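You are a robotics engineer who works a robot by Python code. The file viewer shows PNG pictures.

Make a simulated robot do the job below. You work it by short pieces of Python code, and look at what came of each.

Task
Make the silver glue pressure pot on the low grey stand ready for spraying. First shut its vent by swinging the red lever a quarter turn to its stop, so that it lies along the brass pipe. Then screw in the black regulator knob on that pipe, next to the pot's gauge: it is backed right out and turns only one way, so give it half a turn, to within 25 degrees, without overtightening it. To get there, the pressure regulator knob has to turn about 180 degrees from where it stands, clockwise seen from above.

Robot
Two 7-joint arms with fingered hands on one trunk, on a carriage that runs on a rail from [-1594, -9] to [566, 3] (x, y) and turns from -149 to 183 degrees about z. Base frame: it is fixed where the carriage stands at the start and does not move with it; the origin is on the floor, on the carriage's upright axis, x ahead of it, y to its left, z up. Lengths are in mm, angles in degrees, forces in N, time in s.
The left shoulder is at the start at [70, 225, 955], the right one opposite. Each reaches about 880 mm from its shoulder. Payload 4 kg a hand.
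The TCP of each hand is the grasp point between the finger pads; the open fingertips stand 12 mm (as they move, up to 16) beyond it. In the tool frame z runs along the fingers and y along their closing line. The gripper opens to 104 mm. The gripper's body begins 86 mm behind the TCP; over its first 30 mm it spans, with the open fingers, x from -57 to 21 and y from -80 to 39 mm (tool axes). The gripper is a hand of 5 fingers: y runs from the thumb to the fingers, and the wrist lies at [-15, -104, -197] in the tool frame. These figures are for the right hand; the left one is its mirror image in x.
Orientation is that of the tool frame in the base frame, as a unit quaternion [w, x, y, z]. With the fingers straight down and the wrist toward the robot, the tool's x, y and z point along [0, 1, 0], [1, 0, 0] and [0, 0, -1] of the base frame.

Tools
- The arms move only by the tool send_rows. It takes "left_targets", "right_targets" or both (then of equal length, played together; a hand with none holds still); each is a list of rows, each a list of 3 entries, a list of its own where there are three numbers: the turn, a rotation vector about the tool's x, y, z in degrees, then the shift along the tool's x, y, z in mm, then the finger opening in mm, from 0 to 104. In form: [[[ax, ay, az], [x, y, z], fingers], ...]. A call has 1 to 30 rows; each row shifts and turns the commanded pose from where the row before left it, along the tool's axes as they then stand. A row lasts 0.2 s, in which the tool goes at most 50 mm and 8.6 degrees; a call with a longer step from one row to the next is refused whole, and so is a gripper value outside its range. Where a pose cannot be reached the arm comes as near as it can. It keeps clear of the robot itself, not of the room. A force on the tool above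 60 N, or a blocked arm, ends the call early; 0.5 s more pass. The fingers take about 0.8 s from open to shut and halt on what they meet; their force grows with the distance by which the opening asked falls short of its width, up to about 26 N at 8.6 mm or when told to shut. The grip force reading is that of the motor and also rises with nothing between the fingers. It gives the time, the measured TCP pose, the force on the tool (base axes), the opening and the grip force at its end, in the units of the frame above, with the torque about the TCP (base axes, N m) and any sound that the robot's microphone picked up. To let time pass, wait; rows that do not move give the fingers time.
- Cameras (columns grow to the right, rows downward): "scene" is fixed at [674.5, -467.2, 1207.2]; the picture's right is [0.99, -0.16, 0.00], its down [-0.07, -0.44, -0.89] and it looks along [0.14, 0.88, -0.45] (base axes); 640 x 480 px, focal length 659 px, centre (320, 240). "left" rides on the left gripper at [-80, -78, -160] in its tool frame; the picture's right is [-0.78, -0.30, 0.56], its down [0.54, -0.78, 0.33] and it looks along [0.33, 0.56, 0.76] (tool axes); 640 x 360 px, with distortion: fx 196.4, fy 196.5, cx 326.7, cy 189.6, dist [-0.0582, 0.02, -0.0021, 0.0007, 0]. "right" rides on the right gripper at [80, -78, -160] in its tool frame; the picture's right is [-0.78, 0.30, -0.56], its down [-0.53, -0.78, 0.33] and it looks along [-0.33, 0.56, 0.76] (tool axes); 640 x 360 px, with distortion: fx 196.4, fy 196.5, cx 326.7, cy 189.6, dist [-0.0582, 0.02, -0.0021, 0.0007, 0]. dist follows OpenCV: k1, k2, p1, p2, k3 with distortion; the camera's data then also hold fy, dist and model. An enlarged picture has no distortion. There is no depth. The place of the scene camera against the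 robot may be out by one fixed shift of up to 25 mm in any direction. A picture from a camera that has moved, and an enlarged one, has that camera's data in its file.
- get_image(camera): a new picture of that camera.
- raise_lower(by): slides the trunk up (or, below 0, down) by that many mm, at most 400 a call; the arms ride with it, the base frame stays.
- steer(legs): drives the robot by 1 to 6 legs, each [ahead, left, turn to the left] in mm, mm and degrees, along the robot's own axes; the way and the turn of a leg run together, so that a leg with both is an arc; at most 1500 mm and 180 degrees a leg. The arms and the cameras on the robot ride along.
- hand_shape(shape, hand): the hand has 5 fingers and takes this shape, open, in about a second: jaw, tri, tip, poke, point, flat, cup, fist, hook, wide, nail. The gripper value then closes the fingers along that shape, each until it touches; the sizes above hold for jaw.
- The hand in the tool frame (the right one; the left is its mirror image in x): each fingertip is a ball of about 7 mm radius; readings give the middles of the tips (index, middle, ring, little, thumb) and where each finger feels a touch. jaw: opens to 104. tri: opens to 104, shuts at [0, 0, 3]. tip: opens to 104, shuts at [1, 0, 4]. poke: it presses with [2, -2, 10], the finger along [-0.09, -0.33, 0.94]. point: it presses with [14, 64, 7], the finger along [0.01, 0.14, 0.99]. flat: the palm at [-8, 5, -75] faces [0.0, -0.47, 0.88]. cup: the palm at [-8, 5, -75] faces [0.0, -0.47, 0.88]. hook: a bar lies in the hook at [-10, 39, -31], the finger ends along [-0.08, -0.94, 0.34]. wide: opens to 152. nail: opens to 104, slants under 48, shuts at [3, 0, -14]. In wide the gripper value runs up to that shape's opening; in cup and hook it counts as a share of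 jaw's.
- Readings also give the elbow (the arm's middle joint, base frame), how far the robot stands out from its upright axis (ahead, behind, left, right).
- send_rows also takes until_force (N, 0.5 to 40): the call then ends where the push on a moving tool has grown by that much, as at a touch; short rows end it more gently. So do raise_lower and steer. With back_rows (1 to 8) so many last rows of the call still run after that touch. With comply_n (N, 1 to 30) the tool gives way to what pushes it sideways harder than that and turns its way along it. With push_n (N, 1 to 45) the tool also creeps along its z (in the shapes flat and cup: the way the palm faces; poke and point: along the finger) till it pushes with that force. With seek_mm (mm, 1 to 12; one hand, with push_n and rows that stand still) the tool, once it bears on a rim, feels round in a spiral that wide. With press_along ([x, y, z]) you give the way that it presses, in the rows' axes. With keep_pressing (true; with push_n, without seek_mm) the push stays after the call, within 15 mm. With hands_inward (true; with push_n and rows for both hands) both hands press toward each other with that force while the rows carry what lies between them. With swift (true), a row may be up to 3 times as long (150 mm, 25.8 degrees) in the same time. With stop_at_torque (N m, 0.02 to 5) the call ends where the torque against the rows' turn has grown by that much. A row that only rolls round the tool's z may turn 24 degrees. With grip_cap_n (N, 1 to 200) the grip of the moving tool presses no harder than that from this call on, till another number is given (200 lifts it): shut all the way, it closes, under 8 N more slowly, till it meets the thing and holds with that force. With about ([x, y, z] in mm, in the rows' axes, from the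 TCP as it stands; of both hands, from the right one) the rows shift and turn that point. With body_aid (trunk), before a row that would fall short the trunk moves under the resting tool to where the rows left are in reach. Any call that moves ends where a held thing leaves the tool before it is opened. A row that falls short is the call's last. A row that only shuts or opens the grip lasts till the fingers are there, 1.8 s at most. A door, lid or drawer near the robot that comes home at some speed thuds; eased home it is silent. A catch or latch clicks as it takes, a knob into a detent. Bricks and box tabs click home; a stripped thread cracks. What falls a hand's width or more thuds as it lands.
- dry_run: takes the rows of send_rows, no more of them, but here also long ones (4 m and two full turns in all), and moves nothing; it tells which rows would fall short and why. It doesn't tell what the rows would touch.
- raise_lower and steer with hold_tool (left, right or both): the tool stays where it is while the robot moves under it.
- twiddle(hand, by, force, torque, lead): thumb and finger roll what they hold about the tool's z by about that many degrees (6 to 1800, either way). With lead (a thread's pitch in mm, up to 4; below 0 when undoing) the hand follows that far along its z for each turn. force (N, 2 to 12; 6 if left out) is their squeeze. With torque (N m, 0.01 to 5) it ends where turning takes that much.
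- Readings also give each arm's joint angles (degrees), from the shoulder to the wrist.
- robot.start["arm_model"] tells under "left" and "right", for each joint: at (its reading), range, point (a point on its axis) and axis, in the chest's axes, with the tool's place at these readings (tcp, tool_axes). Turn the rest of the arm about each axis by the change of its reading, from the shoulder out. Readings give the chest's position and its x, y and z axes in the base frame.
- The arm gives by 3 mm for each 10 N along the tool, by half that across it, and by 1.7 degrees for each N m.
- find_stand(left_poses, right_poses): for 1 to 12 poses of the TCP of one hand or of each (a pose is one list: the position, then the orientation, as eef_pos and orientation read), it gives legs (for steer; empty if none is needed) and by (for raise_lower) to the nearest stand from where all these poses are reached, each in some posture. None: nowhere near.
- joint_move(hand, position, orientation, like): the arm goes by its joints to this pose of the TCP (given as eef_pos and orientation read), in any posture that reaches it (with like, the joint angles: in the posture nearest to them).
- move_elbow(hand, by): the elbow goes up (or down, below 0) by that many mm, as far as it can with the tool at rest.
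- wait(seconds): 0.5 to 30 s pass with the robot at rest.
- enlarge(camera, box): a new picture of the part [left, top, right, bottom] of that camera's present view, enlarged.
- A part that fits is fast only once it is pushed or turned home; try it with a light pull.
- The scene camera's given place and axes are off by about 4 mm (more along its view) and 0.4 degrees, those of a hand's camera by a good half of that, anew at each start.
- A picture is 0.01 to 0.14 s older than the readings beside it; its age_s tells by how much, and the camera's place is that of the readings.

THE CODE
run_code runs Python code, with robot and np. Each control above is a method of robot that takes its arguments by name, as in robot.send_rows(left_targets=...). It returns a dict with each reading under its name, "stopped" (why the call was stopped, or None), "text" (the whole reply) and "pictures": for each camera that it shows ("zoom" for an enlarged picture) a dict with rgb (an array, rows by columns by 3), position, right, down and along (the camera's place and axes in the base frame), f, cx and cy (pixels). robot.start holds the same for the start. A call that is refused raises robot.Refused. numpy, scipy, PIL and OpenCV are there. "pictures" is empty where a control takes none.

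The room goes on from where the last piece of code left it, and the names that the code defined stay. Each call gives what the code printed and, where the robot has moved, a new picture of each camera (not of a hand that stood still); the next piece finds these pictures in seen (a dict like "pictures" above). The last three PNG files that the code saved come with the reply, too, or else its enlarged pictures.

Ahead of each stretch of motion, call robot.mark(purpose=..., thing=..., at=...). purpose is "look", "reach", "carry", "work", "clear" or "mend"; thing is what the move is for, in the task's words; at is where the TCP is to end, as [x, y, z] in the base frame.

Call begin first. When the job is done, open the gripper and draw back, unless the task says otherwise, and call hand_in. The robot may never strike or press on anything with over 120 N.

Request:
begin()

```text
The code runs in /workdir/runs/start0.
time: 0.0
left_eef_pos: [329.3, 462.8, 729.5]
left_orientation: [0.0, 0.708, 0.707, 0.0]
left_wrist_force: [0.3, 0.2, -0.7]
left_ft_torque: [0.0, -0.02, 0.0]
left_grip_width: 103.3
left_grip_force: 0.0
left_shape: jaw
left_fingertips: [[-6.1, 57.7, 2.8], [10.7, 58.6, 4.0], [28.3, 60.5, 0.0], [43.3, 56.5, -19.5], [-0.1, -58.9, 1.9]]
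left_joint angles: [-34.6, 45.5, 57.3, 133.5, 67.4, -85.2, 3.6]
left_elbow: [-48.1, 481.1, 761.4]
right_eef_pos: [621.7, 64.6, 796.0]
right_orientation: [0.0, 0.707, 0.707, 0.0]
right_wrist_force: [-0.2, -0.4, 0.2]
right_ft_torque: [-0.01, -0.01, -0.01]
right_grip_width: 103.6
right_grip_force: 0.1
right_shape: jaw
right_fingertips: [[5.7, 58.3, 2.7], [-10.6, 58.7, 4.2], [-28.6, 59.1, 0.4], [-43.1, 56.6, -19.1], [-0.2, -59.2, 2.3]]
right_joint angles: [90.0, 7.7, -83.5, 81.7, -126.4, 85.6, -106.8]
right_elbow: [410.3, -251.7, 956.7]
trunk travel left (down, up): [-450.0, 490.0]
robot x, y, heading: [1.7, 1.3, 0.1]
stands out: [786.0, 1815.0, 554.0, 315.0]
chest position: [0.5, -0.7, 955.6]
chest axes: [[1.0, 0.0, 0.0], [0.0, 1.0, 0.0], [0.0, 0.0, 1.0]]
at 0 s; pictures: scene, right, left
```

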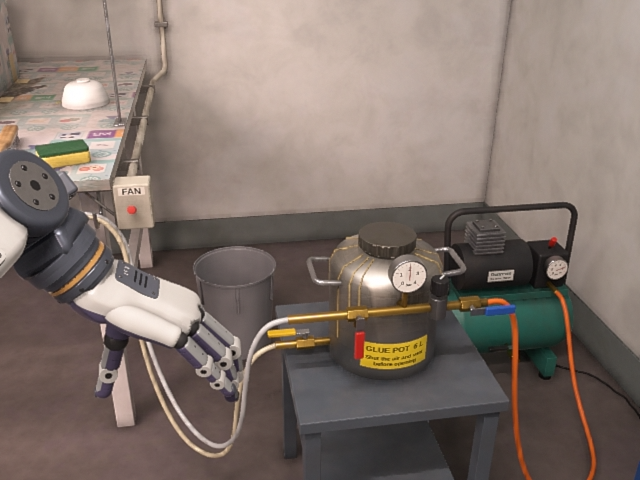

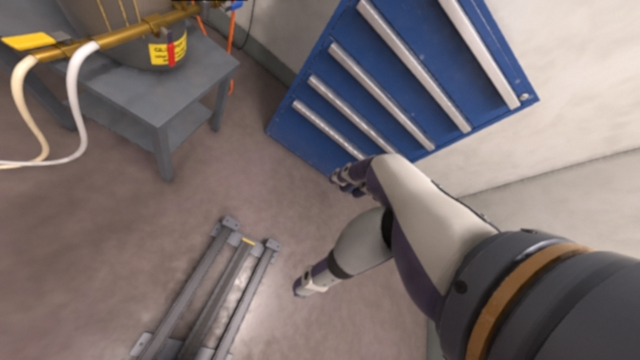

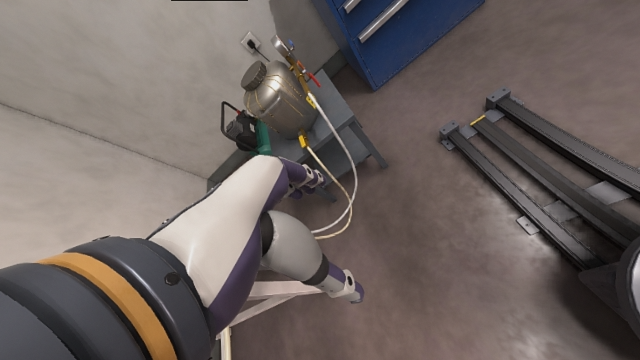

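```python
from PIL import Image
import json
print(robot.start.keys())
for k,v in robot.start['pictures'].items():
    print(k,{a:(np.round(b,4).tolist() if a!='rgb' and not isinstance(b,str) else (b if a!='rgb' else None)) for a,b in v.items()})
print(robot.start['arm_model'])
z1=robot.enlarge(camera='scene',box=[280,210,520,390])
z2=robot.enlarge(camera='scene',box=[390,250,496,330])
z3=robot.enlarge(camera='scene',box=[310,290,416,370])
for i,z in enumerate([z1,z2,z3]):
    p=z['pictures']['zoom']
    print({a:b for a,b in p.items() if a!='rgb'})
    Image.fromarray(p['rgb']).save(f'z{i}.png')
```

```text
dict_keys(['stopped', 'text', 'time', 'left_eef_pos', 'left_orientation', 'left_wrist_force', 'left_ft_torque', 'left_grip_width', 'left_grip_force', 'left_shape', 'left_fingertips', 'left_joint angles', 'left_elbow', 'right_eef_pos', 'right_orientation', 'right_wrist_force', 'right_ft_torque', 'right_grip_width', 'right_grip_force', 'right_shape', 'right_fingertips', 'right_joint angles', 'right_elbow', 'trunk travel left (down, up)', 'robot x, y, heading', 'stands out', 'chest position', 'chest axes', 'pictures', 'arm_model'])
scene {'position': [674.5, -467.2, 1207.2], 'right': [0.9868, -0.162, 0.0], 'down': [-0.073, -0.4447, -0.8927], 'along': [0.1446, 0.8809, -0.4507], 'f': 659.4, 'cx': 320.0, 'cy': 240.0, 'age_s': 0.038, 'rgb': None}
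right {'position': [544.7, 144.4, 953.9], 'right': [0.2955, -0.7766, 0.5566], 'down': [-0.7774, -0.534, -0.3323], 'along': [0.5552, -0.3345, -0.7615], 'f': 196.4, 'cx': 326.7, 'cy': 189.6, 'fy': 196.5, 'dist': [-0.0582, 0.02, -0.0021, 0.0007, 0.0], 'model': 'radial', 'age_s': 0.036, 'rgb': None}
left {'position': [252.0, 381.8, 890.3], 'right': [-0.2956, -0.7766, -0.5563], 'down': [-0.777, 0.5343, -0.333], 'along': [0.5559, 0.3337, -0.7613], 'f': 196.4, 'cx': 326.7, 'cy': 189.6, 'fy': 196.5, 'dist': [-0.0582, 0.02, -0.0021, 0.0007, 0.0], 'model': 'radial', 'age_s': 0.045, 'rgb': None}
{'left': {'at': [-34.63, 45.47, 57.29, 133.47, 67.42, -85.23, 3.57], 'range': [[-66.0, 170.0], [-23.0, 147.0], [-147.0, 147.0], [2.0, 144.0], [-164.0, 164.0], [-115.0, 115.0], [-172.0, 172.0]], 'point': [[70.0, 155.0, 0.0], [70.0, 225.0, 0.0], [29.4, 297.7, -58.9], [-49.8, 479.2, -192.4], [41.7, 491.3, -143.7], [225.4, 477.7, -27.9], [258.5, 477.7, -71.9]], 'axis': [[0.0, -1.0, 0.0], [0.8228, 0.0, -0.5683], [0.3985, -0.7129, 0.577], [0.4734, -0.3789, -0.7952], [-0.8443, 0.0623, -0.5323], [-0.0502, -0.998, -0.0372], [-0.6018, 0.0005, 0.7986]], 'slides': [False, False, False, False, False, False, False], 'tcp': [329.8, 462.6, -225.2], 'tool_axes': [[0.0005, 1.0, -0.0003], [1.0, -0.0005, 0.0], [0.0, -0.0003, -1.0]]}, 'right': {'at': [89.96, 7.75, -83.51, 81.66, -126.42, 85.57, -106.78], 'range': [[-66.0, 170.0], [-23.0, 147.0], [-147.0, 147.0], [2.0, 144.0], [-164.0, 164.0], [-115.0, 115.0], [-172.0, 172.0]], 'point': [[70.0, -155.0, 0.0], [70.0, -225.0, 0.0], [171.1, -238.8, -0.1], [409.6, -251.2, 2.0], [457.1, -158.9, 13.1], [517.2, 48.8, 37.4], [550.3, 48.8, -6.5]], 'axis': [[0.0, -1.0, 0.0], [-0.0007, 0.0, -1.0], [0.9909, -0.1348, -0.0007], [-0.0145, -0.112, 0.9936], [0.2764, 0.9545, 0.1116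], [-0.7646, 0.2888, -0.5762], [0.6019, 0.0, -0.7986]], 'slides': [False, False, False, False, False, False, False], 'tcp': [621.7, 63.8, -159.8], 'tool_axes': [[0.0, 1.0, 0.0001], [1.0, 0.0, 0.0001], [0.0001, 0.0001, -1.0]]}}
{'position': array([ 674.5, -467.2, 1207.2]), 'right': array([ 0.9868, -0.162 ,  0.    ]), 'down': array([-0.073 , -0.4447, -0.8927]), 'along': array([ 0.1446,  0.8809, -0.4507]), 'f': 1758.4, 'cx': 106.7, 'cy': 80.0, 'age_s': 0.038}
{'position': array([ 674.5, -467.2, 1207.2]), 'right': array([ 0.9868, -0.162 ,  0.    ]), 'down': array([-0.073 , -0.4447, -0.8927]), 'along': array([ 0.1446,  0.8809, -0.4507]), 'f': 3956.4, 'cx': -418.0, 'cy': -60.0, 'age_s': 0.038}
{'position': array([ 674.5, -467.2, 1207.2]), 'right': array([ 0.9868, -0.162 ,  0.    ]), 'down': array([-0.073 , -0.4447, -0.8927]), 'along': array([ 0.1446,  0.8809, -0.4507]), 'f': 3956.4, 'cx': 62.0, 'cy': -300.0, 'age_s': 0.038}
at 0 s; pictures: z0.png, z1.png, z2.png
```

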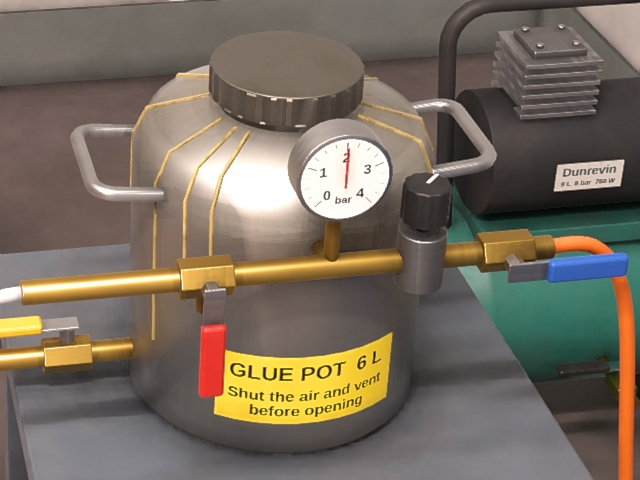

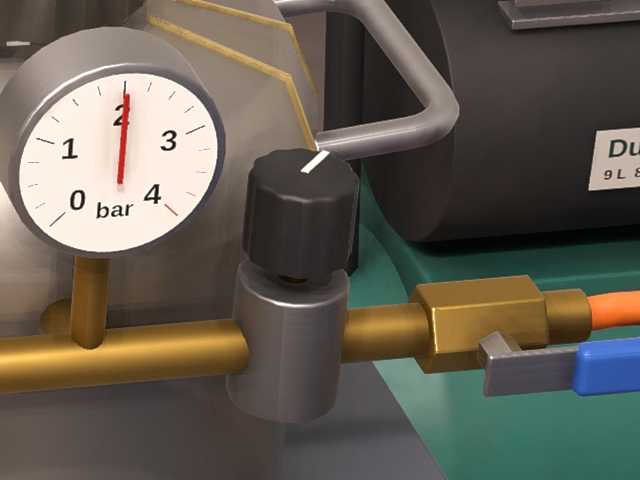

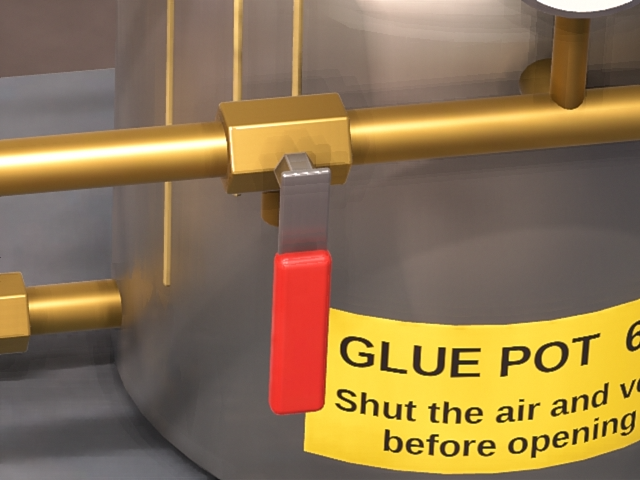

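```python
zs={}
zs['s0']=z1['pictures']['zoom'];zs['s1']=z2['pictures']['zoom'];zs['s2']=z3['pictures']['zoom']
zs['l0']=robot.enlarge(camera='left',box=[230,25,350,135])['pictures']['zoom']
zs['r0']=robot.enlarge(camera='right',box=[110,0,260,85])['pictures']['zoom']
zs['l1']=robot.enlarge(camera='left',box=[265,30,335,100])['pictures']['zoom']
for k in ['l0','r0','l1']:
    p=zs[k]
    print(k,p['rgb'].shape,{a:b for a,b in p.items() if a!='rgb'})
    Image.fromarray(p['rgb']).save(f'{k}.png')
```

```text
l0 (358, 640, 3) {'position': array([252. , 381.8, 890.3]), 'right': array([-0.2956, -0.7766, -0.5563]), 'down': array([-0.777 ,  0.5343, -0.333 ]), 'along': array([ 0.5559,  0.3337, -0.7613]), 'f': 610.2, 'cx': 438.8, 'cy': 528.5, 'age_s': 0.045}
r0 (358, 640, 3) {'position': array([544.7, 144.4, 953.9]), 'right': array([ 0.2955, -0.7766,  0.5566]), 'down': array([-0.7774, -0.534 , -0.3323]), 'along': array([ 0.5552, -0.3345, -0.7615]), 'f': 782.7, 'cx': 906.2, 'cy': 782.4, 'age_s': 0.036}
l1 (358, 640, 3) {'position': array([252. , 381.8, 890.3]), 'right': array([-0.2956, -0.7766, -0.5563]), 'down': array([-0.777 ,  0.5343, -0.333 ]), 'along': array([ 0.5559,  0.3337, -0.7613]), 'f': 952.6, 'cx': 454.2, 'cy': 796.6, 'age_s': 0.045}
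at 0 s; pictures: l0.png, r0.png, l1.png
```

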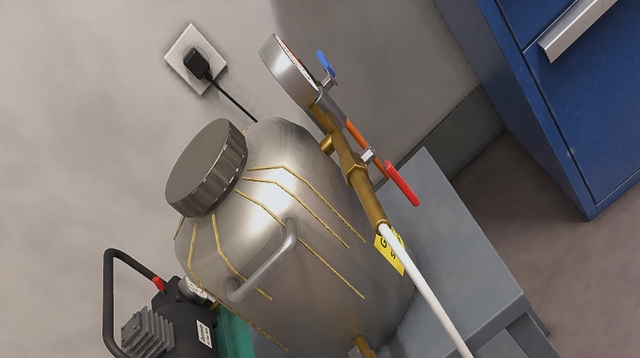

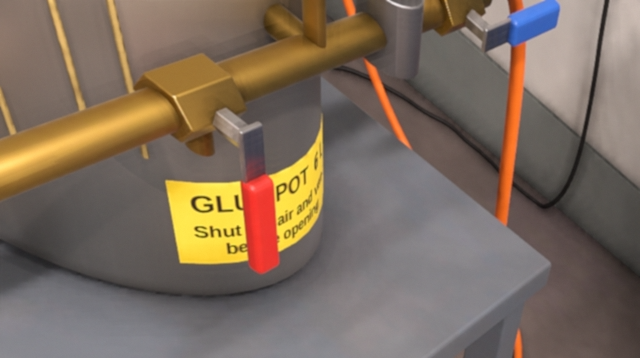

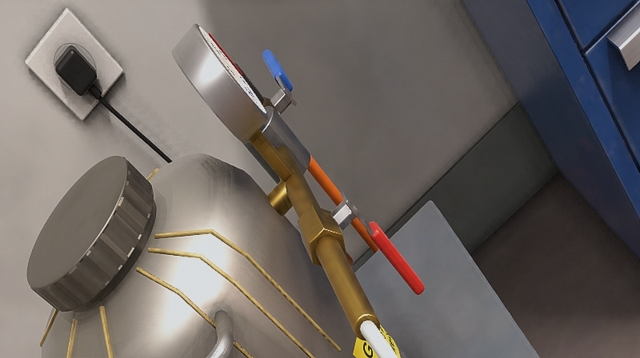

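```python
def ray(p,u,v):
    d=np.array(p['along'])+np.array(p['right'])*(u-p['cx'])/p['f']+np.array(p['down'])*(v-p['cy'])/p.get('fy',p['f'])
    return np.array(p['position'],float),d/np.linalg.norm(d)
def tri(obs,verbose=True):
    A=np.zeros((3,3));b=np.zeros(3);rs=[]
    for k,u,v in obs:
        o,d=ray(zs[k],u,v);M=np.eye(3)-np.outer(d,d);A+=M;b+=M@o;rs.append((o,M))
    x=np.linalg.solve(A,b)
    return np.round(x,1),[np.round(M@(x-o),1).tolist() for o,M in rs]
def proj(p,X):
    d=np.array(X)-np.array(p['position']);z=d@np.array(p['along'])
    return np.array([p['cx']+p['f']*(d@np.array(p['right']))/z,p['cy']+p.get('fy',p['f'])*(d@np.array(p['down']))/z])
P={
'redbot':[('s2',297,411),('r0',264,271),('l1',420,292)],
'redtop':[('s2',303,257),('r0',257,180),('l1',373,225)],
'steeltop':[('s2',305,172),('r0',250,126),('l1',352,205)],
'bluetip':[('s0',627,264),('r0',556,13),('l1',267,52)],
'pipeL':[('s0',22,293),('l1',368,324)],
'gaugestem':[('s1',90,343),('r0',316,42)],
'ventbot':[('s2',272,222),('r0',203,150)],
}
for k,o in P.items():
    print(k,*tri(o))
    if len(o)==3: print('    hands only',*tri(o[1:]))
zs['s']=robot.start['pictures']['scene']
print('corner',*tri([('s',508,401),('r0',549,264),('l0',423,147)]))
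```

```text
redbot [894.8 429.5 518.4] [[5.2, 1.0, 2.9], [-5.1, 3.0, -2.2], [-0.0, -4.0, -0.6]]
    hands only [909.3 434.2 510. ] [[0.3, 0.5, 0.5], [-0.3, -0.5, -0.5]]
redtop [893.9 427.  574.3] [[4.7, 1.5, 3.6], [-4.6, 2.0, -2.8], [-0.1, -3.4, -0.8]]
    hands only [906.2 431.2 569. ] [[0.0, 0.1, 0.1], [-0.0, -0.1, -0.1]]
steeltop [894.9 430.7 596.8] [[4.6, -0.2, 1.4], [-6.2, 2.3, -4.4], [1.6, -2.2, 3.0]]
    hands only [911.5 435.8 587.9] [[-0.9, -1.6, -2.1], [0.9, 1.6, 2.1]]
bluetip [1165.1  428.8  593.7] [[2.9, 1.9, 5.1], [-2.0, 2.4, -1.6], [-0.9, -4.4, -3.5]]
    hands only [1178.7  432.7  591. ] [[0.6, 1.3, 2.0], [-0.6, -1.3, -2.0]]
pipeL [773.  455.2 593.4] [[1.2, 1.6, 2.5], [-1.2, -1.6, -2.5]]
gaugestem [970.9 445.7 604.1] [[1.2, 1.4, 2.8], [-1.2, -1.4, -2.8]]
ventbot [884.9 438.8 579.5] [[2.3, 2.1, 3.8], [-2.3, -2.1, -3.8]]
corner [1162.5  394.7  421. ] [[4.8, 2.3, 5.4], [-4.1, 1.9, -3.9], [-0.7, -4.2, -1.5]]
at 0 s; pictures: none, as the robot has not moved
```

```python
from scipy.spatial.transform import Rotation as Rot
from PIL import ImageDraw
def Rq(q): return Rot.from_quat([q[1],q[2],q[3],q[0]]).as_matrix()
def qR(R):
    x,y,z,w=Rot.from_matrix(R).as_quat();return [w,x,y,z]
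st=robot.start
R=Rq(st['right_orientation']);p0=np.array(st['right_eef_pos'])
tips=[p0+R@np.array(t) for t in st['right_fingertips']]
zs['sh']=robot.enlarge(camera='scene',box=[80,300,260,435])['pictures']['zoom']
im=Image.fromarray(zs['sh']['rgb']);d=ImageDraw.Draw(im)
for t in tips:
    u,v=proj(zs['sh'],t);print(t,u,v);d.ellipse([u-3,v-3,u+3,v+3],fill='red')
im.save('a.png')
zs['r1']=robot.enlarge(camera='right',box=[150,0,215,45])['pictures']['zoom']
Image.fromarray(zs['r1']['rgb']).save('b.png')
zs['r2']=robot.enlarge(camera='right',box=[0,0,260,200])['pictures']['zoom']
Image.fromarray(zs['r2']['rgb']).save('c.png')
```

```text
[680.   70.3 793.3] 563.627013050287 248.13542036274816
[680.4  54.  791.8] 568.5243893145697 288.8528280791539
[680.8  36.  795.6] 572.9317652117167 319.8814971440302
[678.3  21.5 815.1] 562.3631700968263 297.54122283295203
[562.5  64.4 793.7] 131.20704535815162 304.1229215264729
at 0 s; pictures: a.png, b.png, c.png
```

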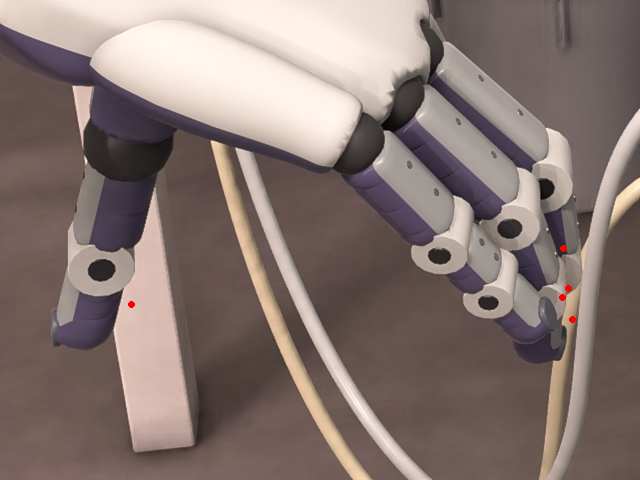

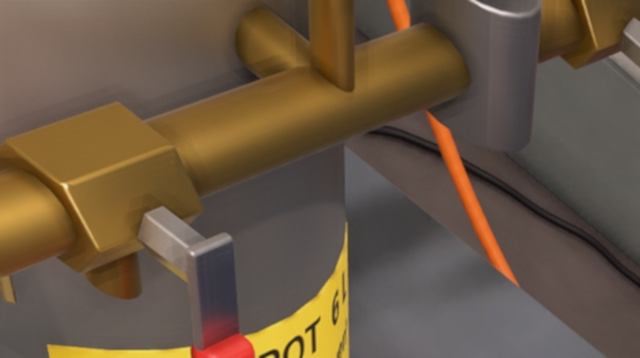

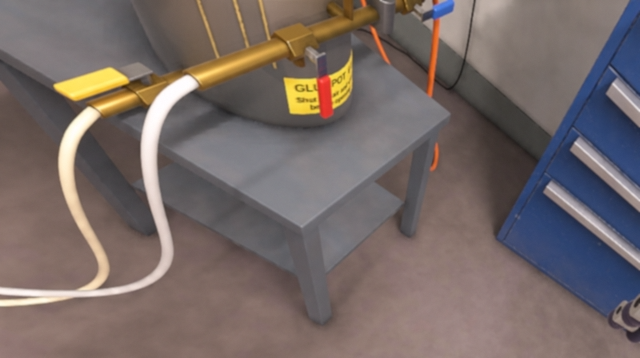

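```python
from scipy.optimize import least_squares
P={
'redbot':[('s2',297,411),('r0',264,271),('l1',420,292)],
'redtop':[('s2',303,257),('r0',257,180),('l1',373,225)],
'steeltop':[('s2',305,172),('r1',212,243)],
'bluetip':[('s0',627,264),('r0',556,13),('l1',267,52)],
'pipeL':[('s0',22,293),('l1',368,324),('r2',193,78)],
'gaugestem':[('s1',90,345),('r1',338,88)],
'corner':[('s',508,401),('r0',549,264),('l0',423,147)],
'corner2':[('s',300,423),('r2',302,225),('l0',524,294)],
'vtl':[('s2',226,127),('r1',65,184)],
'vtr':[('s2',346,118),('r1',175,146)],
'vbr':[('s2',337,92),('r1',120,103)],
'labelTR':[('s0',393,333),('r1',346,224)],
}
known=[(tips[4],('sh',87,325)),(tips[2],('sh',541,343)),(tips[3],('sh',532,320))]
names=list(P)
def camadj(k,x):
    p=dict(zs[k]);c=k[0];i={'s':0,'r':1,'l':2}[c]
    t=x[i*6:i*6+3];Rr=Rot.from_rotvec(np.radians(x[i*6+3:i*6+6])).as_matrix()
    p['position']=np.array(p['position'])+t
    for a in ['right','down','along']:p[a]=Rr@np.array(p[a])
    return p
def res(x):
    r=list(x[0:3]/15)+list(x[3:6]/0.4)+list(x[6:9]/2.3)+list(x[9:12]/0.25)+list(x[12:15]/2.3)+list(x[15:18]/0.25)
    for i,n in enumerate(names):
        X=x[18+3*i:21+3*i]
        for k,u,v in P[n]:
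            p=camadj(k,x);dist=np.linalg.norm(X-p['position'])
            r+=list((proj(p,X)-[u,v])/p['f']*dist/1.2)
    for X,(k,u,v) in known:
        p=camadj(k,x);dist=np.linalg.norm(X-p['position'])
        r+=list((proj(p,X)-[u,v])/p['f']*dist/1.5)
    return np.array(r)
x0=np.concatenate([np.zeros(18)]+[tri(P[n])[0] for n in names])
sol=least_squares(res,x0);xs=sol.x
print(np.round(xs[:18].reshape(3,6),2),sol.cost)
for i,n in enumerate(names):print(n,np.round(xs[18+3*i:21+3*i],1))
```

```text
[[ 4.380e+00  1.243e+01  2.970e+00 -4.600e-01 -5.700e-01 -9.000e-02]
 [-4.510e+00 -1.220e+00  1.150e+00  1.700e-01  1.000e-01  2.600e-01]
 [ 3.550e+00  1.820e+00 -8.400e-01  9.000e-02  2.500e-01 -1.000e-02]] 18.16096213227041
redbot [902.5 435.5 511.7]
redtop [901.2 433.4 569. ]
steeltop [901.3 434.4 596. ]
bluetip [1174.6  435.1  589.2]
pipeL [783.7 460.7 589.2]
gaugestem [985.  461.8 591.4]
corner [1173.9  401.7  413.3]
corner2 [795.7 398.1 415.8]
vtl [883.1 454.4 599.7]
vtr [917.6 454.8 599. ]
vbr [917.9 468.1 598.7]
labelTR [1047.4  504.7  497.6]
at 0 s; pictures: none, as the robot has not moved
```

```python
def onplane(k,u,v,ax,val):
    o,d=ray(camadj(k,xs),u,v);t=(val-o[ax])/d[ax];return np.round(o+t*d,1)
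def tri2(obs):
    A=np.zeros((3,3));b=np.zeros(3);rs=[]
    for k,u,v in obs:
        o,d=ray(camadj(k,xs),u,v);M=np.eye(3)-np.outer(d,d);A+=M;b+=M@o;rs.append((o,M))
    x=np.linalg.solve(A,b)
    return np.round(x,1),[round(float(np.linalg.norm(M@(x-o))),1) for o,M in rs]
for n,(u,v) in dict(knobtop=(302,173),knobL=(247,178),knobR=(358,178),knobbotL=(244,248),bodytop=(291,275),bodybot=(283,397)).items(): print(n,onplane('s1',u,v,1,461))
for n,(u,v) in dict(gc=(121,162),gR=(226,155),gT=(124,64),gB=(112,258)).items(): print(n,onplane('s1',u,v,1,450))
print('lid',tri2([('s0',286,63),('l1',76,219)]))
print('handleL front',tri2([('s0',95,191),('l0',292,237)]))
print('handleL root',tri2([('s0',160,194),('l0',290,222)]))
print('handleR front',onplane('s1',445,122,1,555),onplane('s1',322,146,1,555))
print('table leg',onplane('s',124,425,2,0))
print('table corner', [onplane('s',110,182,2,z) for z in (700,750,800,850)])
print('cab corner',tri2([('r2',499,236),('l0',590,218)]))
zs['r']=st['pictures']['right'];zs['l']=st['pictures']['left']
zs['r3']=robot.enlarge(camera='right',box=[230,0,560,200])['pictures']['zoom']
zs['l2']=robot.enlarge(camera='left',box=[200,100,420,330])['pictures']['zoom']
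zs['s3']=robot.enlarge(camera='scene',box=[0,140,320,470])['pictures']['zoom']
for k in ['r3','l2','s3']: Image.fromarray(zs[k]['rgb']).save(k+'.png')
```

```text
knobtop [1042.9  461.   644.7]
knobL [1026.8  461.   644.5]
knobR [1059.8  461.   641.7]
knobbotL [1028.   461.   621.3]
bodytop [1043.   461.   610.9]
bodybot [1044.6  461.   569.1]
gc [985.7 450.  659.6]
gR [1015.9  450.   659.2]
gT [984.2 450.  690.5]
gB [985.5 450.  628.6]
lid (array([981.9, 586.1, 672. ]), [0.5, 0.5])
handleL front (array([842.8, 540.1, 610.6]), [0.5, 0.5])
handleL root (array([887.3, 542.3, 602.2]), [0.2, 0.2])
handleR front [1125.2  555.   601.2] [1085.9  555.   595.9]
table leg [404.3 908.3   0. ]
table corner [array([467.7, 840.5, 700. ]), array([488.4, 713.6, 750. ]), array([509.1, 586.6, 800. ]), array([529.8, 459.7, 850. ])]
cab corner (array([1351.2,  225.5,  -24.2]), [5.6, 5.6])
at 0 s; pictures: r3.png, l2.png, s3.png
```

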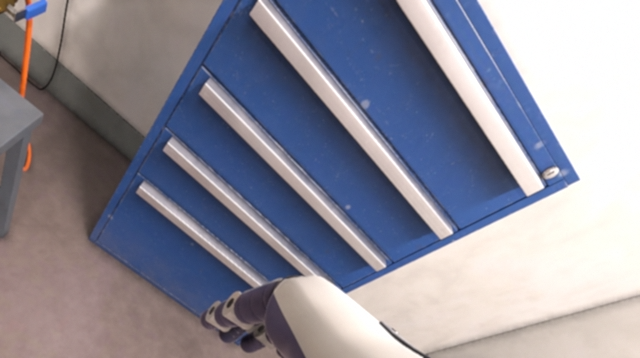

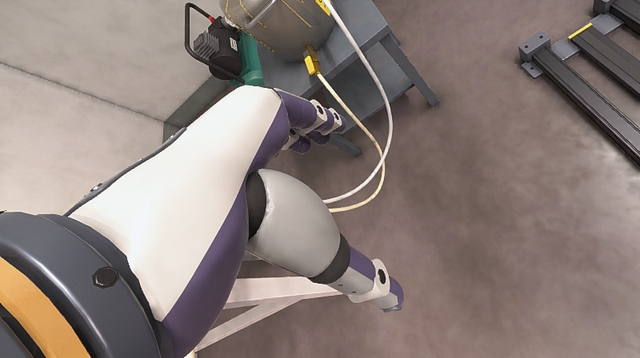

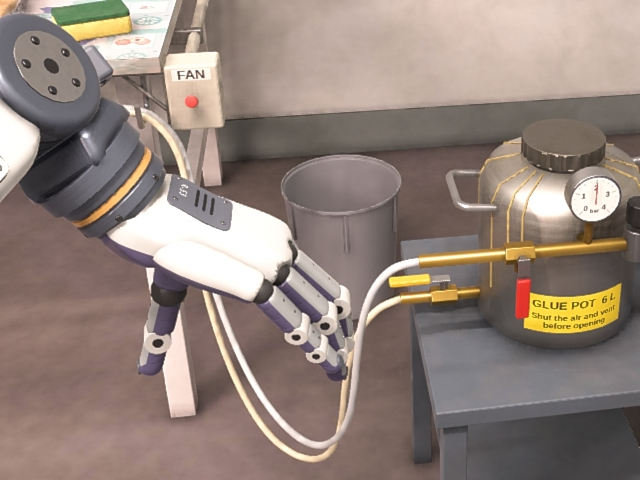

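```python
AM=st['arm_model']
def fk(h,q):
    m=AM[h];Rr=np.eye(3);t=np.zeros(3);pts=[]
    for i in range(7):
        a=np.array(m['axis'][i]);a=a/np.linalg.norm(a);p=np.array(m['point'][i])
        pts.append(Rr@p+t)
        Ri=Rot.from_rotvec(a*np.radians(q[i]-m['at'][i])).as_matrix()
        t=t+Rr@(p-Ri@p);Rr=Rr@Ri
    return Rr@np.array(m['tcp'])+t,Rr@np.array(m['tool_axes']).T,pts
def Rz(a): return Rot.from_euler('z',a,degrees=True).as_matrix()
def Ry(a): return Rot.from_euler('y',a,degrees=True).as_matrix()
def Rx(a): return Rot.from_euler('x',a,degrees=True).as_matrix()
def ik(h,p,R,q0,base,w=0.03):
    bx,hd,cz=base
    pc=Rz(-hd)@(np.array(p)-[bx,0,cz]);Rc=Rz(-hd)@R
    rg=np.array(AM[h]['range']);q0=np.clip(q0,rg[:,0]+1,rg[:,1]-1)
    def f(q):
        a,b,_=fk(h,q)
        return np.concatenate([a-pc,np.degrees(Rot.from_matrix(b@Rc.T).as_rotvec())*3,w*(q-q0)])
    s=least_squares(f,q0,bounds=(rg[:,0],rg[:,1]),max_nfev=60)
    _,_,pts=fk(h,s.x)
    return s.x,np.linalg.norm(s.fun[:6]),[Rz(hd)@x+[bx,0,cz] for x in pts]
def frame(y,z):
    y=np.array(y,float);z=np.array(z,float);z/=np.linalg.norm(z);y=y-z*(y@z);y/=np.linalg.norm(y)
    return np.column_stack([np.cross(y,z),y,z])
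piv=np.array([901.5,434,588.])
def leverpose(a,R0,r=55): return piv+Ry(a)@np.array([0,0,-r]),Ry(a)@R0
knob=np.array([1043.5,461,635.])
Rk=frame([0,1,0],[0,0,-1])
for h in ['left','right']:
  for yy in (1,-1):
    R0=frame([yy,0,0],[0,1,0])
    poses=[list(p)+qR(R) for p,R in [leverpose(a,R0) for a in (0,45,90)]]+[list(knob)+qR(Rk)]
    r=robot.find_stand(**{h+'_poses':[[float(x) for x in p] for p in poses]})
    print(h,yy,r['text'])
```

```text
left 1 legs: [[452.0, 2.4, 0.0]]
by: 0.0
left -1 legs: [[452.0, 2.4, 0.0]]
by: -200.0
right 1 legs: [[519.7, 2.8, 0.0], [0.0, 0.0, 60.0]]
by: 0.0
right -1 legs: [[519.7, 2.8, 0.0], [0.0, 0.0, 60.0]]
by: -100.0
at 0 s; pictures: scene
```

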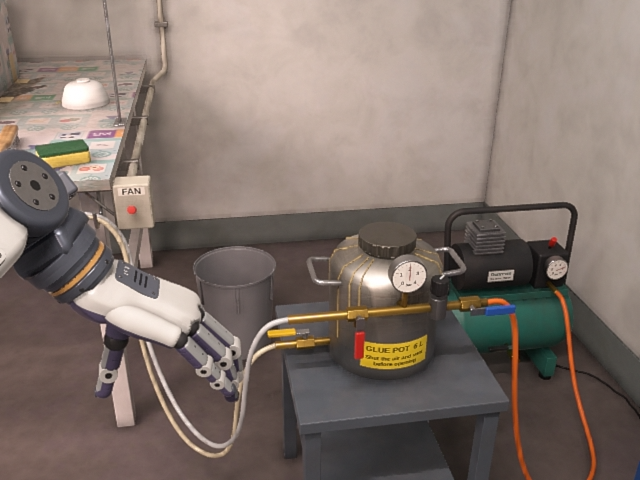

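```python
from scipy.spatial.transform import Slerp
def interp(p0,R0,p1,R1,n):
    s=Slerp([0,1],Rot.from_matrix([R0,R1]))
    return [(np.array(p0)+(np.array(p1)-np.array(p0))*t,s(t).as_matrix()) for t in np.linspace(0,1,n+1)[1:]]
def simpath(h,path,q,base,show=None):
    out=[];worst=0;mm=1e9;rg=np.array(AM[h]['range']);mid=rg.mean(1);half=(rg[:,1]-rg[:,0])/2
    for i,(p,R) in enumerate(path):
        qq=q-3*((q-mid)/half)**5*3
        q,e,pts=ik(h,p,R,qq,base);worst=max(worst,e);mm=min(mm,np.min(np.minimum(q-rg[:,0],rg[:,1]-q)))
        out.append((q,e,pts))
        if show and i in show: print('   ',i,np.round(q),round(e,1),'elb',np.round(pts[3]),'wr',np.round(pts[5]))
    return out,worst,mm
qr=np.array(st['right_joint angles'])
for base in [(540,50,855),(540,50,780),(540,65,800),(560,40,800)]:
  for yy in (1,-1):
    a,b,_=fk('right',qr);pS=Rz(base[1])@a+[base[0],0,base[2]];RS=Rz(base[1])@b
    R0=frame([yy,0,0],[0,1,0])
    p0,_=leverpose(0,R0);p9,R9=leverpose(90,R0)
    path=interp(pS,RS,p0-[0,60,0],R0,14)+[leverpose(a,R0) for a in range(0,91,10)]+[(p9-[0,60,0],R9)]+interp(p9-[0,60,0],R9,knob+[0,0,60],Rk,14)+[(knob,Rk)]
    print(base,yy,np.round(pS))
    o,w,mm=simpath('right',path,qr,base,show=[6,14,23,31,39]);print('  worst',round(w,1),'margin',round(mm,1))
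```

```text
(540, 50, 855) 1 [890. 517. 696.]
    6 [ 118.    3. -147.  116. -164.   62.   16.] 3.1 elb [962. 141. 998.] wr [842. 259. 725.]
    14 [  87.   -9. -147.   98. -164.  103.   60.] 40.2 elb [925. 204. 820.] wr [755. 264. 555.]
    23 [  67.   32.  -96.  118. -164.   54.   68.] 0.0 elb [1059.   15.  736.] wr [832. 237. 692.]
    31 [  69.   45.  -76.  105. -110.   48.  -74.] 0.0 elb [1085.  -56.  770.] wr [1011.  256.  782.]
    39 [  90.   31.  -94.   78.  -94.   50. -172.] 0.0 elb [1073.   37.  852.] wr [1058.  357.  832.]
  worst 48.4 margin 0.0
(540, 50, 855) -1 [890. 517. 696.]
    6 [ 121.   -9. -147.  115. -164.   69.  -69.] 46.0 elb [ 898.  177. 1011.] wr [793. 273. 724.]
    14 [  93.   30. -125.   90. -164.  -21. -172.] 127.4 elb [1072.   39.  859.] wr [1009.  301.  685.]
    23 [  12.   16.  -43.   86. -164.  -43. -172.] 17.8 elb [872. -78. 534.] wr [879. 238. 483.]
    31 [  28.   35.  -39.  115. -151.   29. -162.] 0.0 elb [ 994. -100.  610.] wr [960. 204. 707.]
    39 [  89.   31.  -92.   78.  -96.   51. -172.] 0.0 elb [1073.   37.  847.] wr [1058.  357.  832.]
  worst 155.0 margin 0.0
(540, 50, 780) 1 [890. 517. 621.]
    6 [  99.   26. -117.  119. -164.   69.  -22.] 0.3 elb [1061.   60.  817.] wr [845. 257. 685.]
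    14 [  98.   -7. -147.  108. -164.  103.   62.] 24.2 elb [931. 200. 811.] wr [769. 252. 539.]
    23 [ 101.   26. -119.  124. -157.   49.   92.] 0.0 elb [1060.   58.  829.] wr [832. 237. 692.]
    31 [ 119.   40. -128.  106.  -80.   22.  -72.] 0.1 elb [1071.  -35.  901.] wr [1010.  256.  782.]
    39 [  96.   31.  -91.   77.  -90.   56. -172.] 1.5 elb [1072.   36.  812.] wr [1057.  356.  832.]
  worst 32.1 margin 0.0
(540, 50, 780) -1 [890. 517. 621.]
    6 [ 127.   -9. -147.  118. -164.   66.  -67.] 40.6 elb [887. 161. 969.] wr [798. 268. 681.]
    14 [ 100.   35. -123.   99. -164.  -18. -172.] 110.2 elb [1081.    9.  819.] wr [1003.  284.  672.]
    23 [  12.   17.  -39.   99. -164.  -29. -172.] 16.4 elb [876. -82. 461.] wr [880. 238. 485.]
    31 [  36.   35.  -36.  120. -146.   40. -160.] 0.0 elb [1016.  -75.  558.] wr [960. 204. 707.]
    39 [  96.   31.  -91.   77.  -90.   56. -172.] 1.5 elb [1072.   36.  812.] wr [1057.  356.  832.]
  worst 163.5 margin 0.0
(540, 65, 800) 1 [744. 590. 641.]
    6 [ 120.   13. -147.  126. -164.   71.   12.] 0.8 elb [957. 212. 952.] wr [791. 285. 688.]
    14 [  92.    9. -147.  115. -164.  115.   63.] 33.4 elb [953. 258. 796.] wr [757. 260. 542.]
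    23 [  80.   51. -103.  134. -162.   61.   80.] 0.0 elb [1096.   67.  754.] wr [832. 237. 692.]
    31 [  72.   70.  -73.  118. -105.   49.  -68.] 0.0 elb [1112.  -48.  765.] wr [1011.  256.  782.]
    39 [  85.   56.  -77.   93. -101.   62. -166.] 0.0 elb [1106.   43.  785.] wr [1058.  357.  832.]
  worst 49.2 margin 0.0
(540, 65, 800) -1 [744. 590. 641.]
    6 [ 125.    2. -147.  124. -164.   70.  -75.] 34.4 elb [896. 229. 982.] wr [756. 297. 701.]
    14 [ 107.   55. -133.  110. -164.  -12. -172.] 123.3 elb [1104.   36.  849.] wr [998. 293. 690.]
    23 [  -3.   23.  -22.  106. -164.  -33. -172.] 21.4 elb [886. -83. 483.] wr [884. 238. 486.]
    31 [  10.   46.  -11.  130. -149.   39. -159.] 0.0 elb [1018.  -79.  568.] wr [960. 204. 707.]
    39 [  63.   48.  -44.   93. -114.   78. -172.] 0.0 elb [1086.   64.  703.] wr [1058.  357.  832.]
  worst 132.2 margin 0.0
(560, 40, 800) 1 [995. 449. 641.]
    6 [  88.   23. -107.  115. -164.   68.  -32.] 0.2 elb [1078.  -12.  785.] wr [885. 229. 699.]
    14 [  96.  -20. -147.   99. -164.   97.   61.] 22.3 elb [919. 173. 816.] wr [774. 249. 540.]
    23 [  96.   13. -115.  115. -156.   47.   89.] 0.0 elb [1051.   44.  825.] wr [832. 237. 692.]
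    31 [ 127.   11. -145.   99. -157.   -7.   21.] 0.0 elb [1006.   11.  989.] wr [1011.  256.  782.]
    39 [ 122.    4. -147.   75. -164.  -18.  -60.] 35.2 elb [997.  52. 964.] wr [1071.  321.  805.]
  worst 40.1 margin 0.0
(560, 40, 800) -1 [995. 449. 641.]
    6 [ 127.  -18. -147.  114. -164.   68.  -60.] 43.9 elb [889. 132. 978.] wr [830. 240. 682.]
    14 [  95.   19. -120.   89. -164.  -21. -172.] 110.1 elb [1069.   10.  821.] wr [1006.  286.  671.]
    23 [  19.   10.  -52.   89. -164.  -33. -172.] 17.1 elb [876. -82. 484.] wr [880. 238. 484.]
    31 [  42.   25.  -49.  113. -149.   37. -161.] 0.0 elb [1010.  -83.  574.] wr [960. 204. 707.]
    39 [  95.   15.  -93.   70.  -90.   53. -172.] 6.1 elb [1057.   33.  830.] wr [1051.  353.  831.]
  worst 147.5 margin 0.0
at 0 s; pictures: none, as the robot has not moved
```

```python
import time
rng=np.random.default_rng(0)
def margin(h,q):
    rg=np.array(AM[h]['range']);return np.min(np.minimum(q-rg[:,0],rg[:,1]-q))
def multi(h,p,R,base,n=14):
    rg=np.array(AM[h]['range']);S=[]
    for i in range(n):
        q0=rg.mean(1)+(rng.random(7)-.5)*(rg[:,1]-rg[:,0])*.7
        q,e,pts=ik(h,p,R,q0,base,w=0.02)
        if e<1.5:S.append((margin(h,q),q,pts))
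    S.sort(key=lambda s:-s[0]);return S
t0=time.time()
for base in [(540,50,850)]:
  for yy in (1,-1):
    R0=frame([yy,0,0],[0,1,0])
    for a in (0,90):
        S=multi('right',*leverpose(a,R0),base)
        print(base,yy,a)
        for m,q,pts in S[:5]:print('    ',round(m),np.round(q),np.round(pts[3]))
  S=multi('right',knob,Rk,base);print('knob')
  for m,q,pts in S[:6]:print('    ',round(m),np.round(q),np.round(pts[3]))
print(time.time()-t0)
```

```text
(540, 50, 850) 1 0
     36 [ 41.  24. -91.  97. 128.  77.  14.] [982.  -9. 608.]
     12 [ -8. -11. -21.  97.  89.  16. -13.] [685. -64. 518.]
     6 [  40.   24.  -90.   97.  -52.  -76. -166.] [981. -11. 605.]
     6 [  40.   24.  -90.   97.  -52.  -76. -166.] [980. -11. 605.]
     5 [ -7. -11. -21.  97. -91. -16. 167.] [687. -64. 518.]
(540, 50, 850) 1 90
     25 [  37.   27.  -62.  119.   18.  -63. -145.] [987. -30. 606.]
     2 [  30.   23.  -55.  119. -162.   65.   28.] [958. -36. 580.]
     0 [  70.   32.  -98.  119. -164.   54.   70.] [1062.   20.  744.]
     0 [  23.   17.  -46.  119. -164.   68.   18.] [914. -39. 552.]
     0 [  22.   16.  -45.  119. -164.   69.   16.] [907. -40. 548.]
(540, 50, 850) -1 0
     58 [ 46.  39. -79.  86.  -2.  33. -36.] [1039.  -62.  660.]
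     58 [ 35.  35. -61.  86. -27.  35. -18.] [1008.  -76.  620.]
     58 [ 45.  38. -76.  86.  -5.  33. -33.] [1035.  -64.  655.]
     58 [ 34.  35. -60.  86. -28.  36. -18.] [1006.  -76.  617.]
     57 [ 33.  34. -58.  86. -31.  36. -15.] [1001.  -77.  612.]
(540, 50, 850) -1 90
     50 [ 33.  27. -79.  88.  62.  58. -27.] [972. -45. 590.]
     48 [ 27.  25. -71.  88.  54.  54. -24.] [953. -57. 573.]
     47 [ 23.  24. -64.  88.  48.  50. -20.] [934. -66. 560.]
     46 [ 21.  23. -61.  88.  45.  49. -18.] [927. -69. 555.]
     39 [ 12.  16. -46.  88.  23.  42.  -4.] [871. -80. 529.]
knob
     54 [ 88.  31. -90.  78.  84. -52.   8.] [1073.   36.  840.]
     45 [ 68.  26. -56.  78.  64. -70.   2.] [1050.   48.  745.]
     43 [ 67.  25. -54.  78.  62. -72.   1.] [1047.   50.  738.]
     28 [ 55.  12. -26.  78.  42. -87. -11.] [986.  88. 672.]
     26 [ 53.   8. -21.  78.  36. -89. -14.] [968. 100. 663.]
     24 [ 53.   6. -18.  78.  34. -91. -16.] [959. 106. 659.]
12.551685333251953
at 0 s; pictures: none, as the robot has not moved
```

```python
def dense(pl,n=20):
    pl=np.array(pl,float);return np.concatenate([np.linspace(pl[i],pl[i+1],n,endpoint=False) for i in range(len(pl)-1)]+[pl[-1:]])
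wS=[(418,263),(395,268),(375,290),(364,325),(358,380),(345,425),(320,446),(290,437),(255,395),(228,340),(215,295)]
wL=[(326,3),(345,35),(370,75),(386,115),(388,145),(375,175),(350,193),(324,202)]
wR=[(193,80),(165,100),(151,135),(151,180),(163,230),(163,265),(140,284),(90,292),(0,293)]
cS=[(402,300),(378,308),(355,335),(345,390),(338,445),(315,459),(280,445),(245,400),(220,345),(205,295),(187,165),(170,130),(135,108)]
cL=[(318,73),(335,100),(362,125),(380,150),(381,175),(365,198),(330,211)]
def match(A,ka,B,kb):
    Bd=dense(B)
    for a in A:
        c=[]
        for b in Bd:
            X,e=tri2([(ka,*a),(kb,*b)]);c.append((e[0],X))
        c.sort(key=lambda t:t[0]);print(a,c[0])
print('white');match(wL,'l2',wS,'s3');print('white r');match(wR,'r2',wS,'s3');print('cream');match(cL,'l2',cS,'s3')
zs['l3']=robot.enlarge(camera='left',box=[150,230,400,360])['pictures']['zoom']
Image.fromarray(zs['l3']['rgb']).save('a.png')
zs['s4']=robot.enlarge(camera='scene',box=[0,40,240,280])['pictures']['zoom']
Image.fromarray(zs['s4']['rgb']).save('b.png')
```

```text
white
(326, 3) (0.0, array([755.7, 461.5, 581.1]))
(345, 35) (0.3, array([725.2, 470.4, 522.4]))
(370, 75) (0.2, array([709. , 487.7, 408.5]))
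(386, 115) (0.1, array([565.1, 486.3, 451.3]))
(388, 145) (0.1, array([588.3, 545.5, 315.1]))
(375, 175) (0.1, array([638.6, 678.7, 117.9]))
(350, 193) (0.1, array([537.3, 681.4, 309.7]))
(324, 202) (0.5, array([519.1, 715.6, 374.7]))
white r
(193, 80) (1.0, array([782.7, 460.6, 586.9]))
(165, 100) (0.3, array([754.3, 460.7, 580. ]))
(151, 135) (0.3, array([731.7, 462.2, 552. ]))
(151, 180) (0.2, array([717.5, 473.4, 491. ]))
(163, 230) (0.5, array([707.3, 490.2, 394.3]))
(163, 265) (0.3, array([689.8, 503.5, 317. ]))
(140, 284) (0.5, array([664.7, 525.8, 270. ]))
(90, 292) (0.0, array([638. , 582.7, 212.9]))
(0, 293) (0.0, array([566.6, 384.1, 590.5]))
cream
(318, 73) (0.7, array([537.1, 492.9, 650.7]))
(335, 100) (0.0, array([719.8, 591.3, 401.3]))
(362, 125) (0.1, array([692.3, 591.2, 294.9]))
(380, 150) (0.0, array([549.7, 546.4, 382.3]))
(381, 175) (0.0, array([635.9, 666.5, 101.7]))
(365, 198) (0.2, array([653. , 803.2, -26.9]))
(330, 211) (0.2, array([695.2, 981.7, -60.2]))
at 0 s; pictures: a.png, b.png
```

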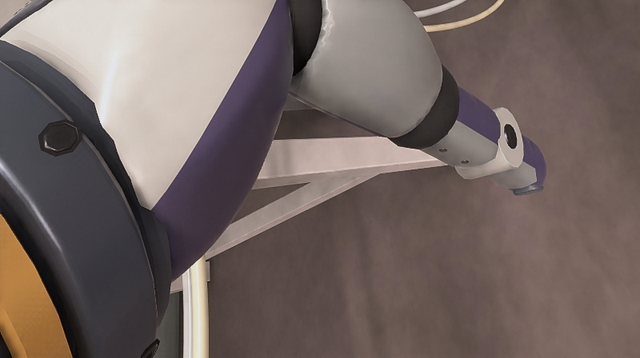

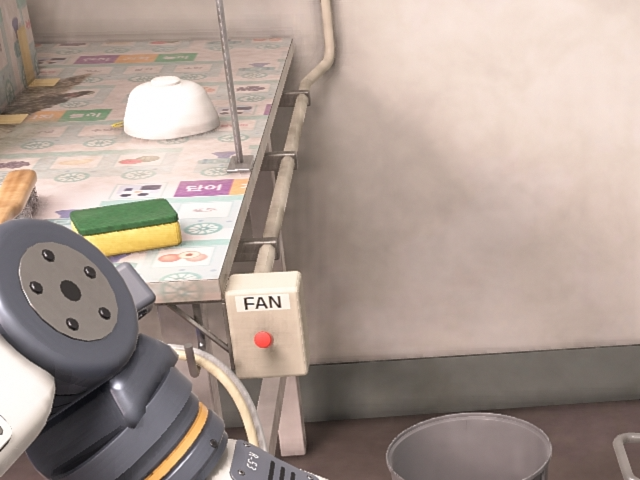

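```python
R0=frame([-1,0,0],[0,1,0])
for base in [(520,60,805),(520,55,805),(500,55,805),(520,50,805)]:
    pre=np.array([901.5,320,530])
    q,e,pts=ik('right',pre,R0,np.array([40,35,-70,95,-10,33,-30.]),base)
    print(base,np.round(q),round(e,1),np.round(pts[1]),np.round(pts[3]),np.round(pts[5]))
    p0,_=leverpose(0,R0,58);p9,R9=leverpose(90,R0,58)
    path=interp(pre,R0,p0,R0,4)+[leverpose(a,R0,58) for a in range(10,91,10)]+[(p9-[0,50,0],R9)]+interp(p9-[0,50,0],R9,knob+[0,-20,50],Rk,10)+[(knob,Rk)]
    o,w,mm=simpath('right',path,q,base,show=[3,12,13,18,24]);print('  worst',round(w,1),'margin',round(mm,1))
    o,w,mm=simpath('right',[leverpose(-a,R0,58) for a in range(10,91,10)],o[3][0],base,show=[8]);print('  ccw worst',round(w,1),'margin',round(mm,1))
base=(520,55,805)
qpre,e,pts=ik('right',pre,R0,np.array([40,35,-70,95,-10,33,-30.]),base)
for t in np.linspace(0,1,9):
    a,b,pts=fk('right',qr+(qpre-qr)*t);print(round(t,2),np.round(a+[0,0,955]),np.round(pts[3]+[0,0,955]),np.round(b[:,2],2))
```

```text
(520, 60, 805) [ 20.  70. -57. 112.   8.  34. -47.] 0.0 [750. -52. 805.] [1049. -162.  686.] [1006.  123.  545.]
    3 [ 38.  54. -66.  98.  -1.  30. -33.] 0.0 elb [1049.  -66.  643.] wr [1006.  237.  545.]
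    12 [ 11.  31. -45. 102.  47.  42. -22.] 0.0 elb [927. -75. 515.] wr [858. 237. 484.]
    13 [  4.  37. -43. 109.  47.  44. -23.] 0.0 elb [ 935. -122.  527.] wr [858. 187. 484.]
    18 [ 12.  26.  -5. 125.  44. -48.  -7.] 0.0 elb [919. -54. 509.] wr [958. 199. 702.]
    24 [ 56.  29. -25.  85.  51. -90.  -5.] 0.0 elb [1016.   95.  652.] wr [1058.  357.  832.]
  worst 0.0 margin 18.3
    8 [ 117.   46. -147.  120.    3.  -27.  -71.] 0.0 elb [1067.   27.  902.] wr [945. 237. 692.]
  ccw worst 0.1 margin 0.0
(520, 55, 805) [ 27.  64. -62. 109.  -2.  34. -37.] 0.0 [744. -72. 805.] [1037. -174.  663.] [1006.  123.  545.]
    3 [ 42.  48. -69.  94.  -8.  31. -27.] 0.0 elb [1037.  -71.  631.] wr [1006.  237.  545.]
    12 [ 13.  26. -45.  99.  39.  38. -15.] 0.0 elb [902. -80. 503.] wr [858. 237. 484.]
    13 [  6.  31. -43. 106.  40.  40. -16.] 0.0 elb [ 907. -129.  511.] wr [858. 187. 484.]
    18 [ 19.  28. -15. 121.  42. -45.  -2.] 0.0 elb [937. -67. 524.] wr [958. 199. 702.]
    24 [ 61.  25. -32.  80.  53. -86.  -5.] 0.0 elb [1015.   84.  669.] wr [1058.  357.  832.]
  worst 0.0 margin 21.8
    8 [ 117.   36. -147.  116.   -2.  -25.  -62.] 0.0 elb [1049.   33.  917.] wr [945. 237. 692.]
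  ccw worst 0.0 margin 0.0
(500, 55, 805) [ 29.  65. -62. 106.  -1.  37. -36.] 0.0 [724. -72. 805.] [1019. -173.  668.] [1006.  123.  545.]
    3 [ 43.  48. -69.  91.  -8.  34. -27.] 0.0 elb [1020.  -71.  635.] wr [1006.  237.  545.]
    12 [ 15.  28. -46.  98.  40.  40. -13.] 0.0 elb [896. -81. 511.] wr [858. 237. 484.]
    13 [  8.  34. -44. 105.  41.  41. -14.] 0.0 elb [ 901. -129.  519.] wr [858. 187. 484.]
    18 [ 20.  32. -16. 118.  46. -41.  -2.] 0.0 elb [938. -76. 539.] wr [958. 199. 702.]
    24 [ 63.  27. -35.  76.  56. -84.  -7.] 0.0 elb [1003.   79.  681.] wr [1058.  357.  832.]
  worst 0.0 margin 24.1
    8 [ 116.   38. -147.  114.   -2.  -22.  -63.] 0.0 elb [1034.   21.  912.] wr [945. 237. 692.]
  ccw worst 0.1 margin 0.0
(520, 50, 805) [ 34.  58. -67. 106.  -7.  34. -31.] 0.0 [737. -91. 805.] [1026. -180.  648.] [1006.  123.  545.]
    3 [ 46.  41. -72.  89. -12.  32. -24.] 0.0 elb [1026.  -73.  624.] wr [1006.  237.  545.]
    12 [ 16.  21. -48.  95.  34.  37. -10.] 0.0 elb [884. -83. 498.] wr [858. 237. 484.]
    13 [ 10.  27. -46. 103.  34.  38. -11.] 0.0 elb [ 888. -132.  502.] wr [858. 187. 484.]
    18 [ 25.  28. -25. 117.  42. -41.   1.] 0.0 elb [948. -76. 538.] wr [958. 199. 702.]
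    24 [ 66.  20. -40.  74.  56. -82.  -6.] 0.0 elb [1011.   75.  687.] wr [1058.  357.  832.]
  worst 0.0 margin 25.5
    8 [ 117.   26. -147.  112.   -7.  -23.  -52.] 0.0 elb [1028.   36.  928.] wr [945. 237. 692.]
  ccw worst 0.0 margin 0.0
0.0 [621.  64. 796.] [ 410. -251.  957.] [ 0. -0. -1.]
0.12 [569.  65. 736.] [ 401. -292.  913.] [-0.32  0.3  -0.9 ]
0.25 [517.  65. 708.] [ 382. -333.  872.] [-0.52  0.59 -0.62]
0.38 [480.  59. 705.] [ 354. -372.  837.] [-0.53  0.8  -0.27]
0.5 [461.  43. 715.] [ 318. -409.  811.] [-0.36  0.93  0.07]
0.62 [460.  14. 723.] [ 277. -443.  795.] [-0.05  0.95  0.3 ]
0.75 [469. -26. 722.] [ 234. -473.  790.] [0.31 0.88 0.36]
0.88 [479. -75. 708.] [ 192. -500.  796.] [0.62 0.74 0.25]
1.0 [ 481. -129.  680.] [ 154. -523.  813.] [ 0.82  0.57 -0.  ]
at 0 s; pictures: none, as the robot has not moved
```

```python
base=(510,55,805)
pre=np.array([901.5,320,530])
qpre,e,pts=ik('right',pre,R0,np.array([30,60,-62,105,-5,33,-35.]),base)
prel=Rz(-55)@(pre-[510,0,805])+[0,0,955];Rrel=Rz(-55)@R0
print(qpre,prel)
robot.mark(purpose='reach',thing='red vent lever',at=[float(x) for x in prel])
r=robot.hand_shape(shape='tip',hand='right');print(r['right_fingertips'],r['right_grip_width'])
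r=robot.joint_move(hand='right',position=[float(x) for x in prel],orientation=[float(x) for x in qR(Rrel)],like=[float(x) for x in qpre])
print(r['text'])
```

```text
[ 27.09553536  64.1239831  -60.72265996 107.40511242  -2.46377552
  35.2358588  -35.86889513] [ 486.683829   -137.15356571  680.        ]
[[0.5, 58.1, 2.8], [-9.3, -4.5, -43.2], [-24.7, -7.3, -50.1], [-35.8, -9.9, -56.4], [-0.2, -59.2, 2.3]] 103.4
time: 4.3
left_eef_pos: [329.4, 462.8, 729.6]
left_orientation: [0.0, 0.708, 0.707, 0.0]
left_wrist_force: [0.3, -0.9, -0.5]
left_ft_torque: [0.03, 0.02, 0.0]
left_grip_width: 103.3
left_grip_force: 0.1
left_shape: jaw
left_fingertips: [[-6.1, 57.7, 2.8], [10.7, 58.6, 4.0], [28.3, 60.5, 0.0], [43.3, 56.5, -19.5], [-0.1, -58.9, 1.9]]
left_joint angles: [-34.6, 45.4, 57.3, 133.5, 67.4, -85.2, 3.6]
left_elbow: [-48.1, 481.1, 761.4]
right_eef_pos: [486.3, -136.8, 680.8]
right_orientation: [0.674, -0.213, 0.675, 0.214]
right_wrist_force: [0.5, -0.3, -0.1]
right_ft_torque: [0.0, 0.01, -0.03]
right_grip_width: 103.9
right_grip_force: 0.0
right_shape: tip
right_fingertips: [[-0.2, 57.7, 2.0], [-9.0, -3.9, -47.0], [-25.1, -7.5, -54.8], [-37.6, -8.8, -61.7], [-0.2, -60.1, 2.2]]
right_joint angles: [25.7, 63.8, -58.8, 107.4, -4.1, 35.4, -34.2]
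right_elbow: [150.2, -521.8, 811.1]
trunk travel left (down, up): [-450.0, 490.0]
robot x, y, heading: [1.7, 1.3, 0.1]
stands out: [786.0, 1815.0, 554.0, 599.0]
chest position: [0.5, -0.7, 955.8]
chest axes: [[1.0, 0.0, 0.0], [0.0, 1.0, 0.0], [0.0, 0.0, 1.0]]
at 4 s; pictures: scene, right
```

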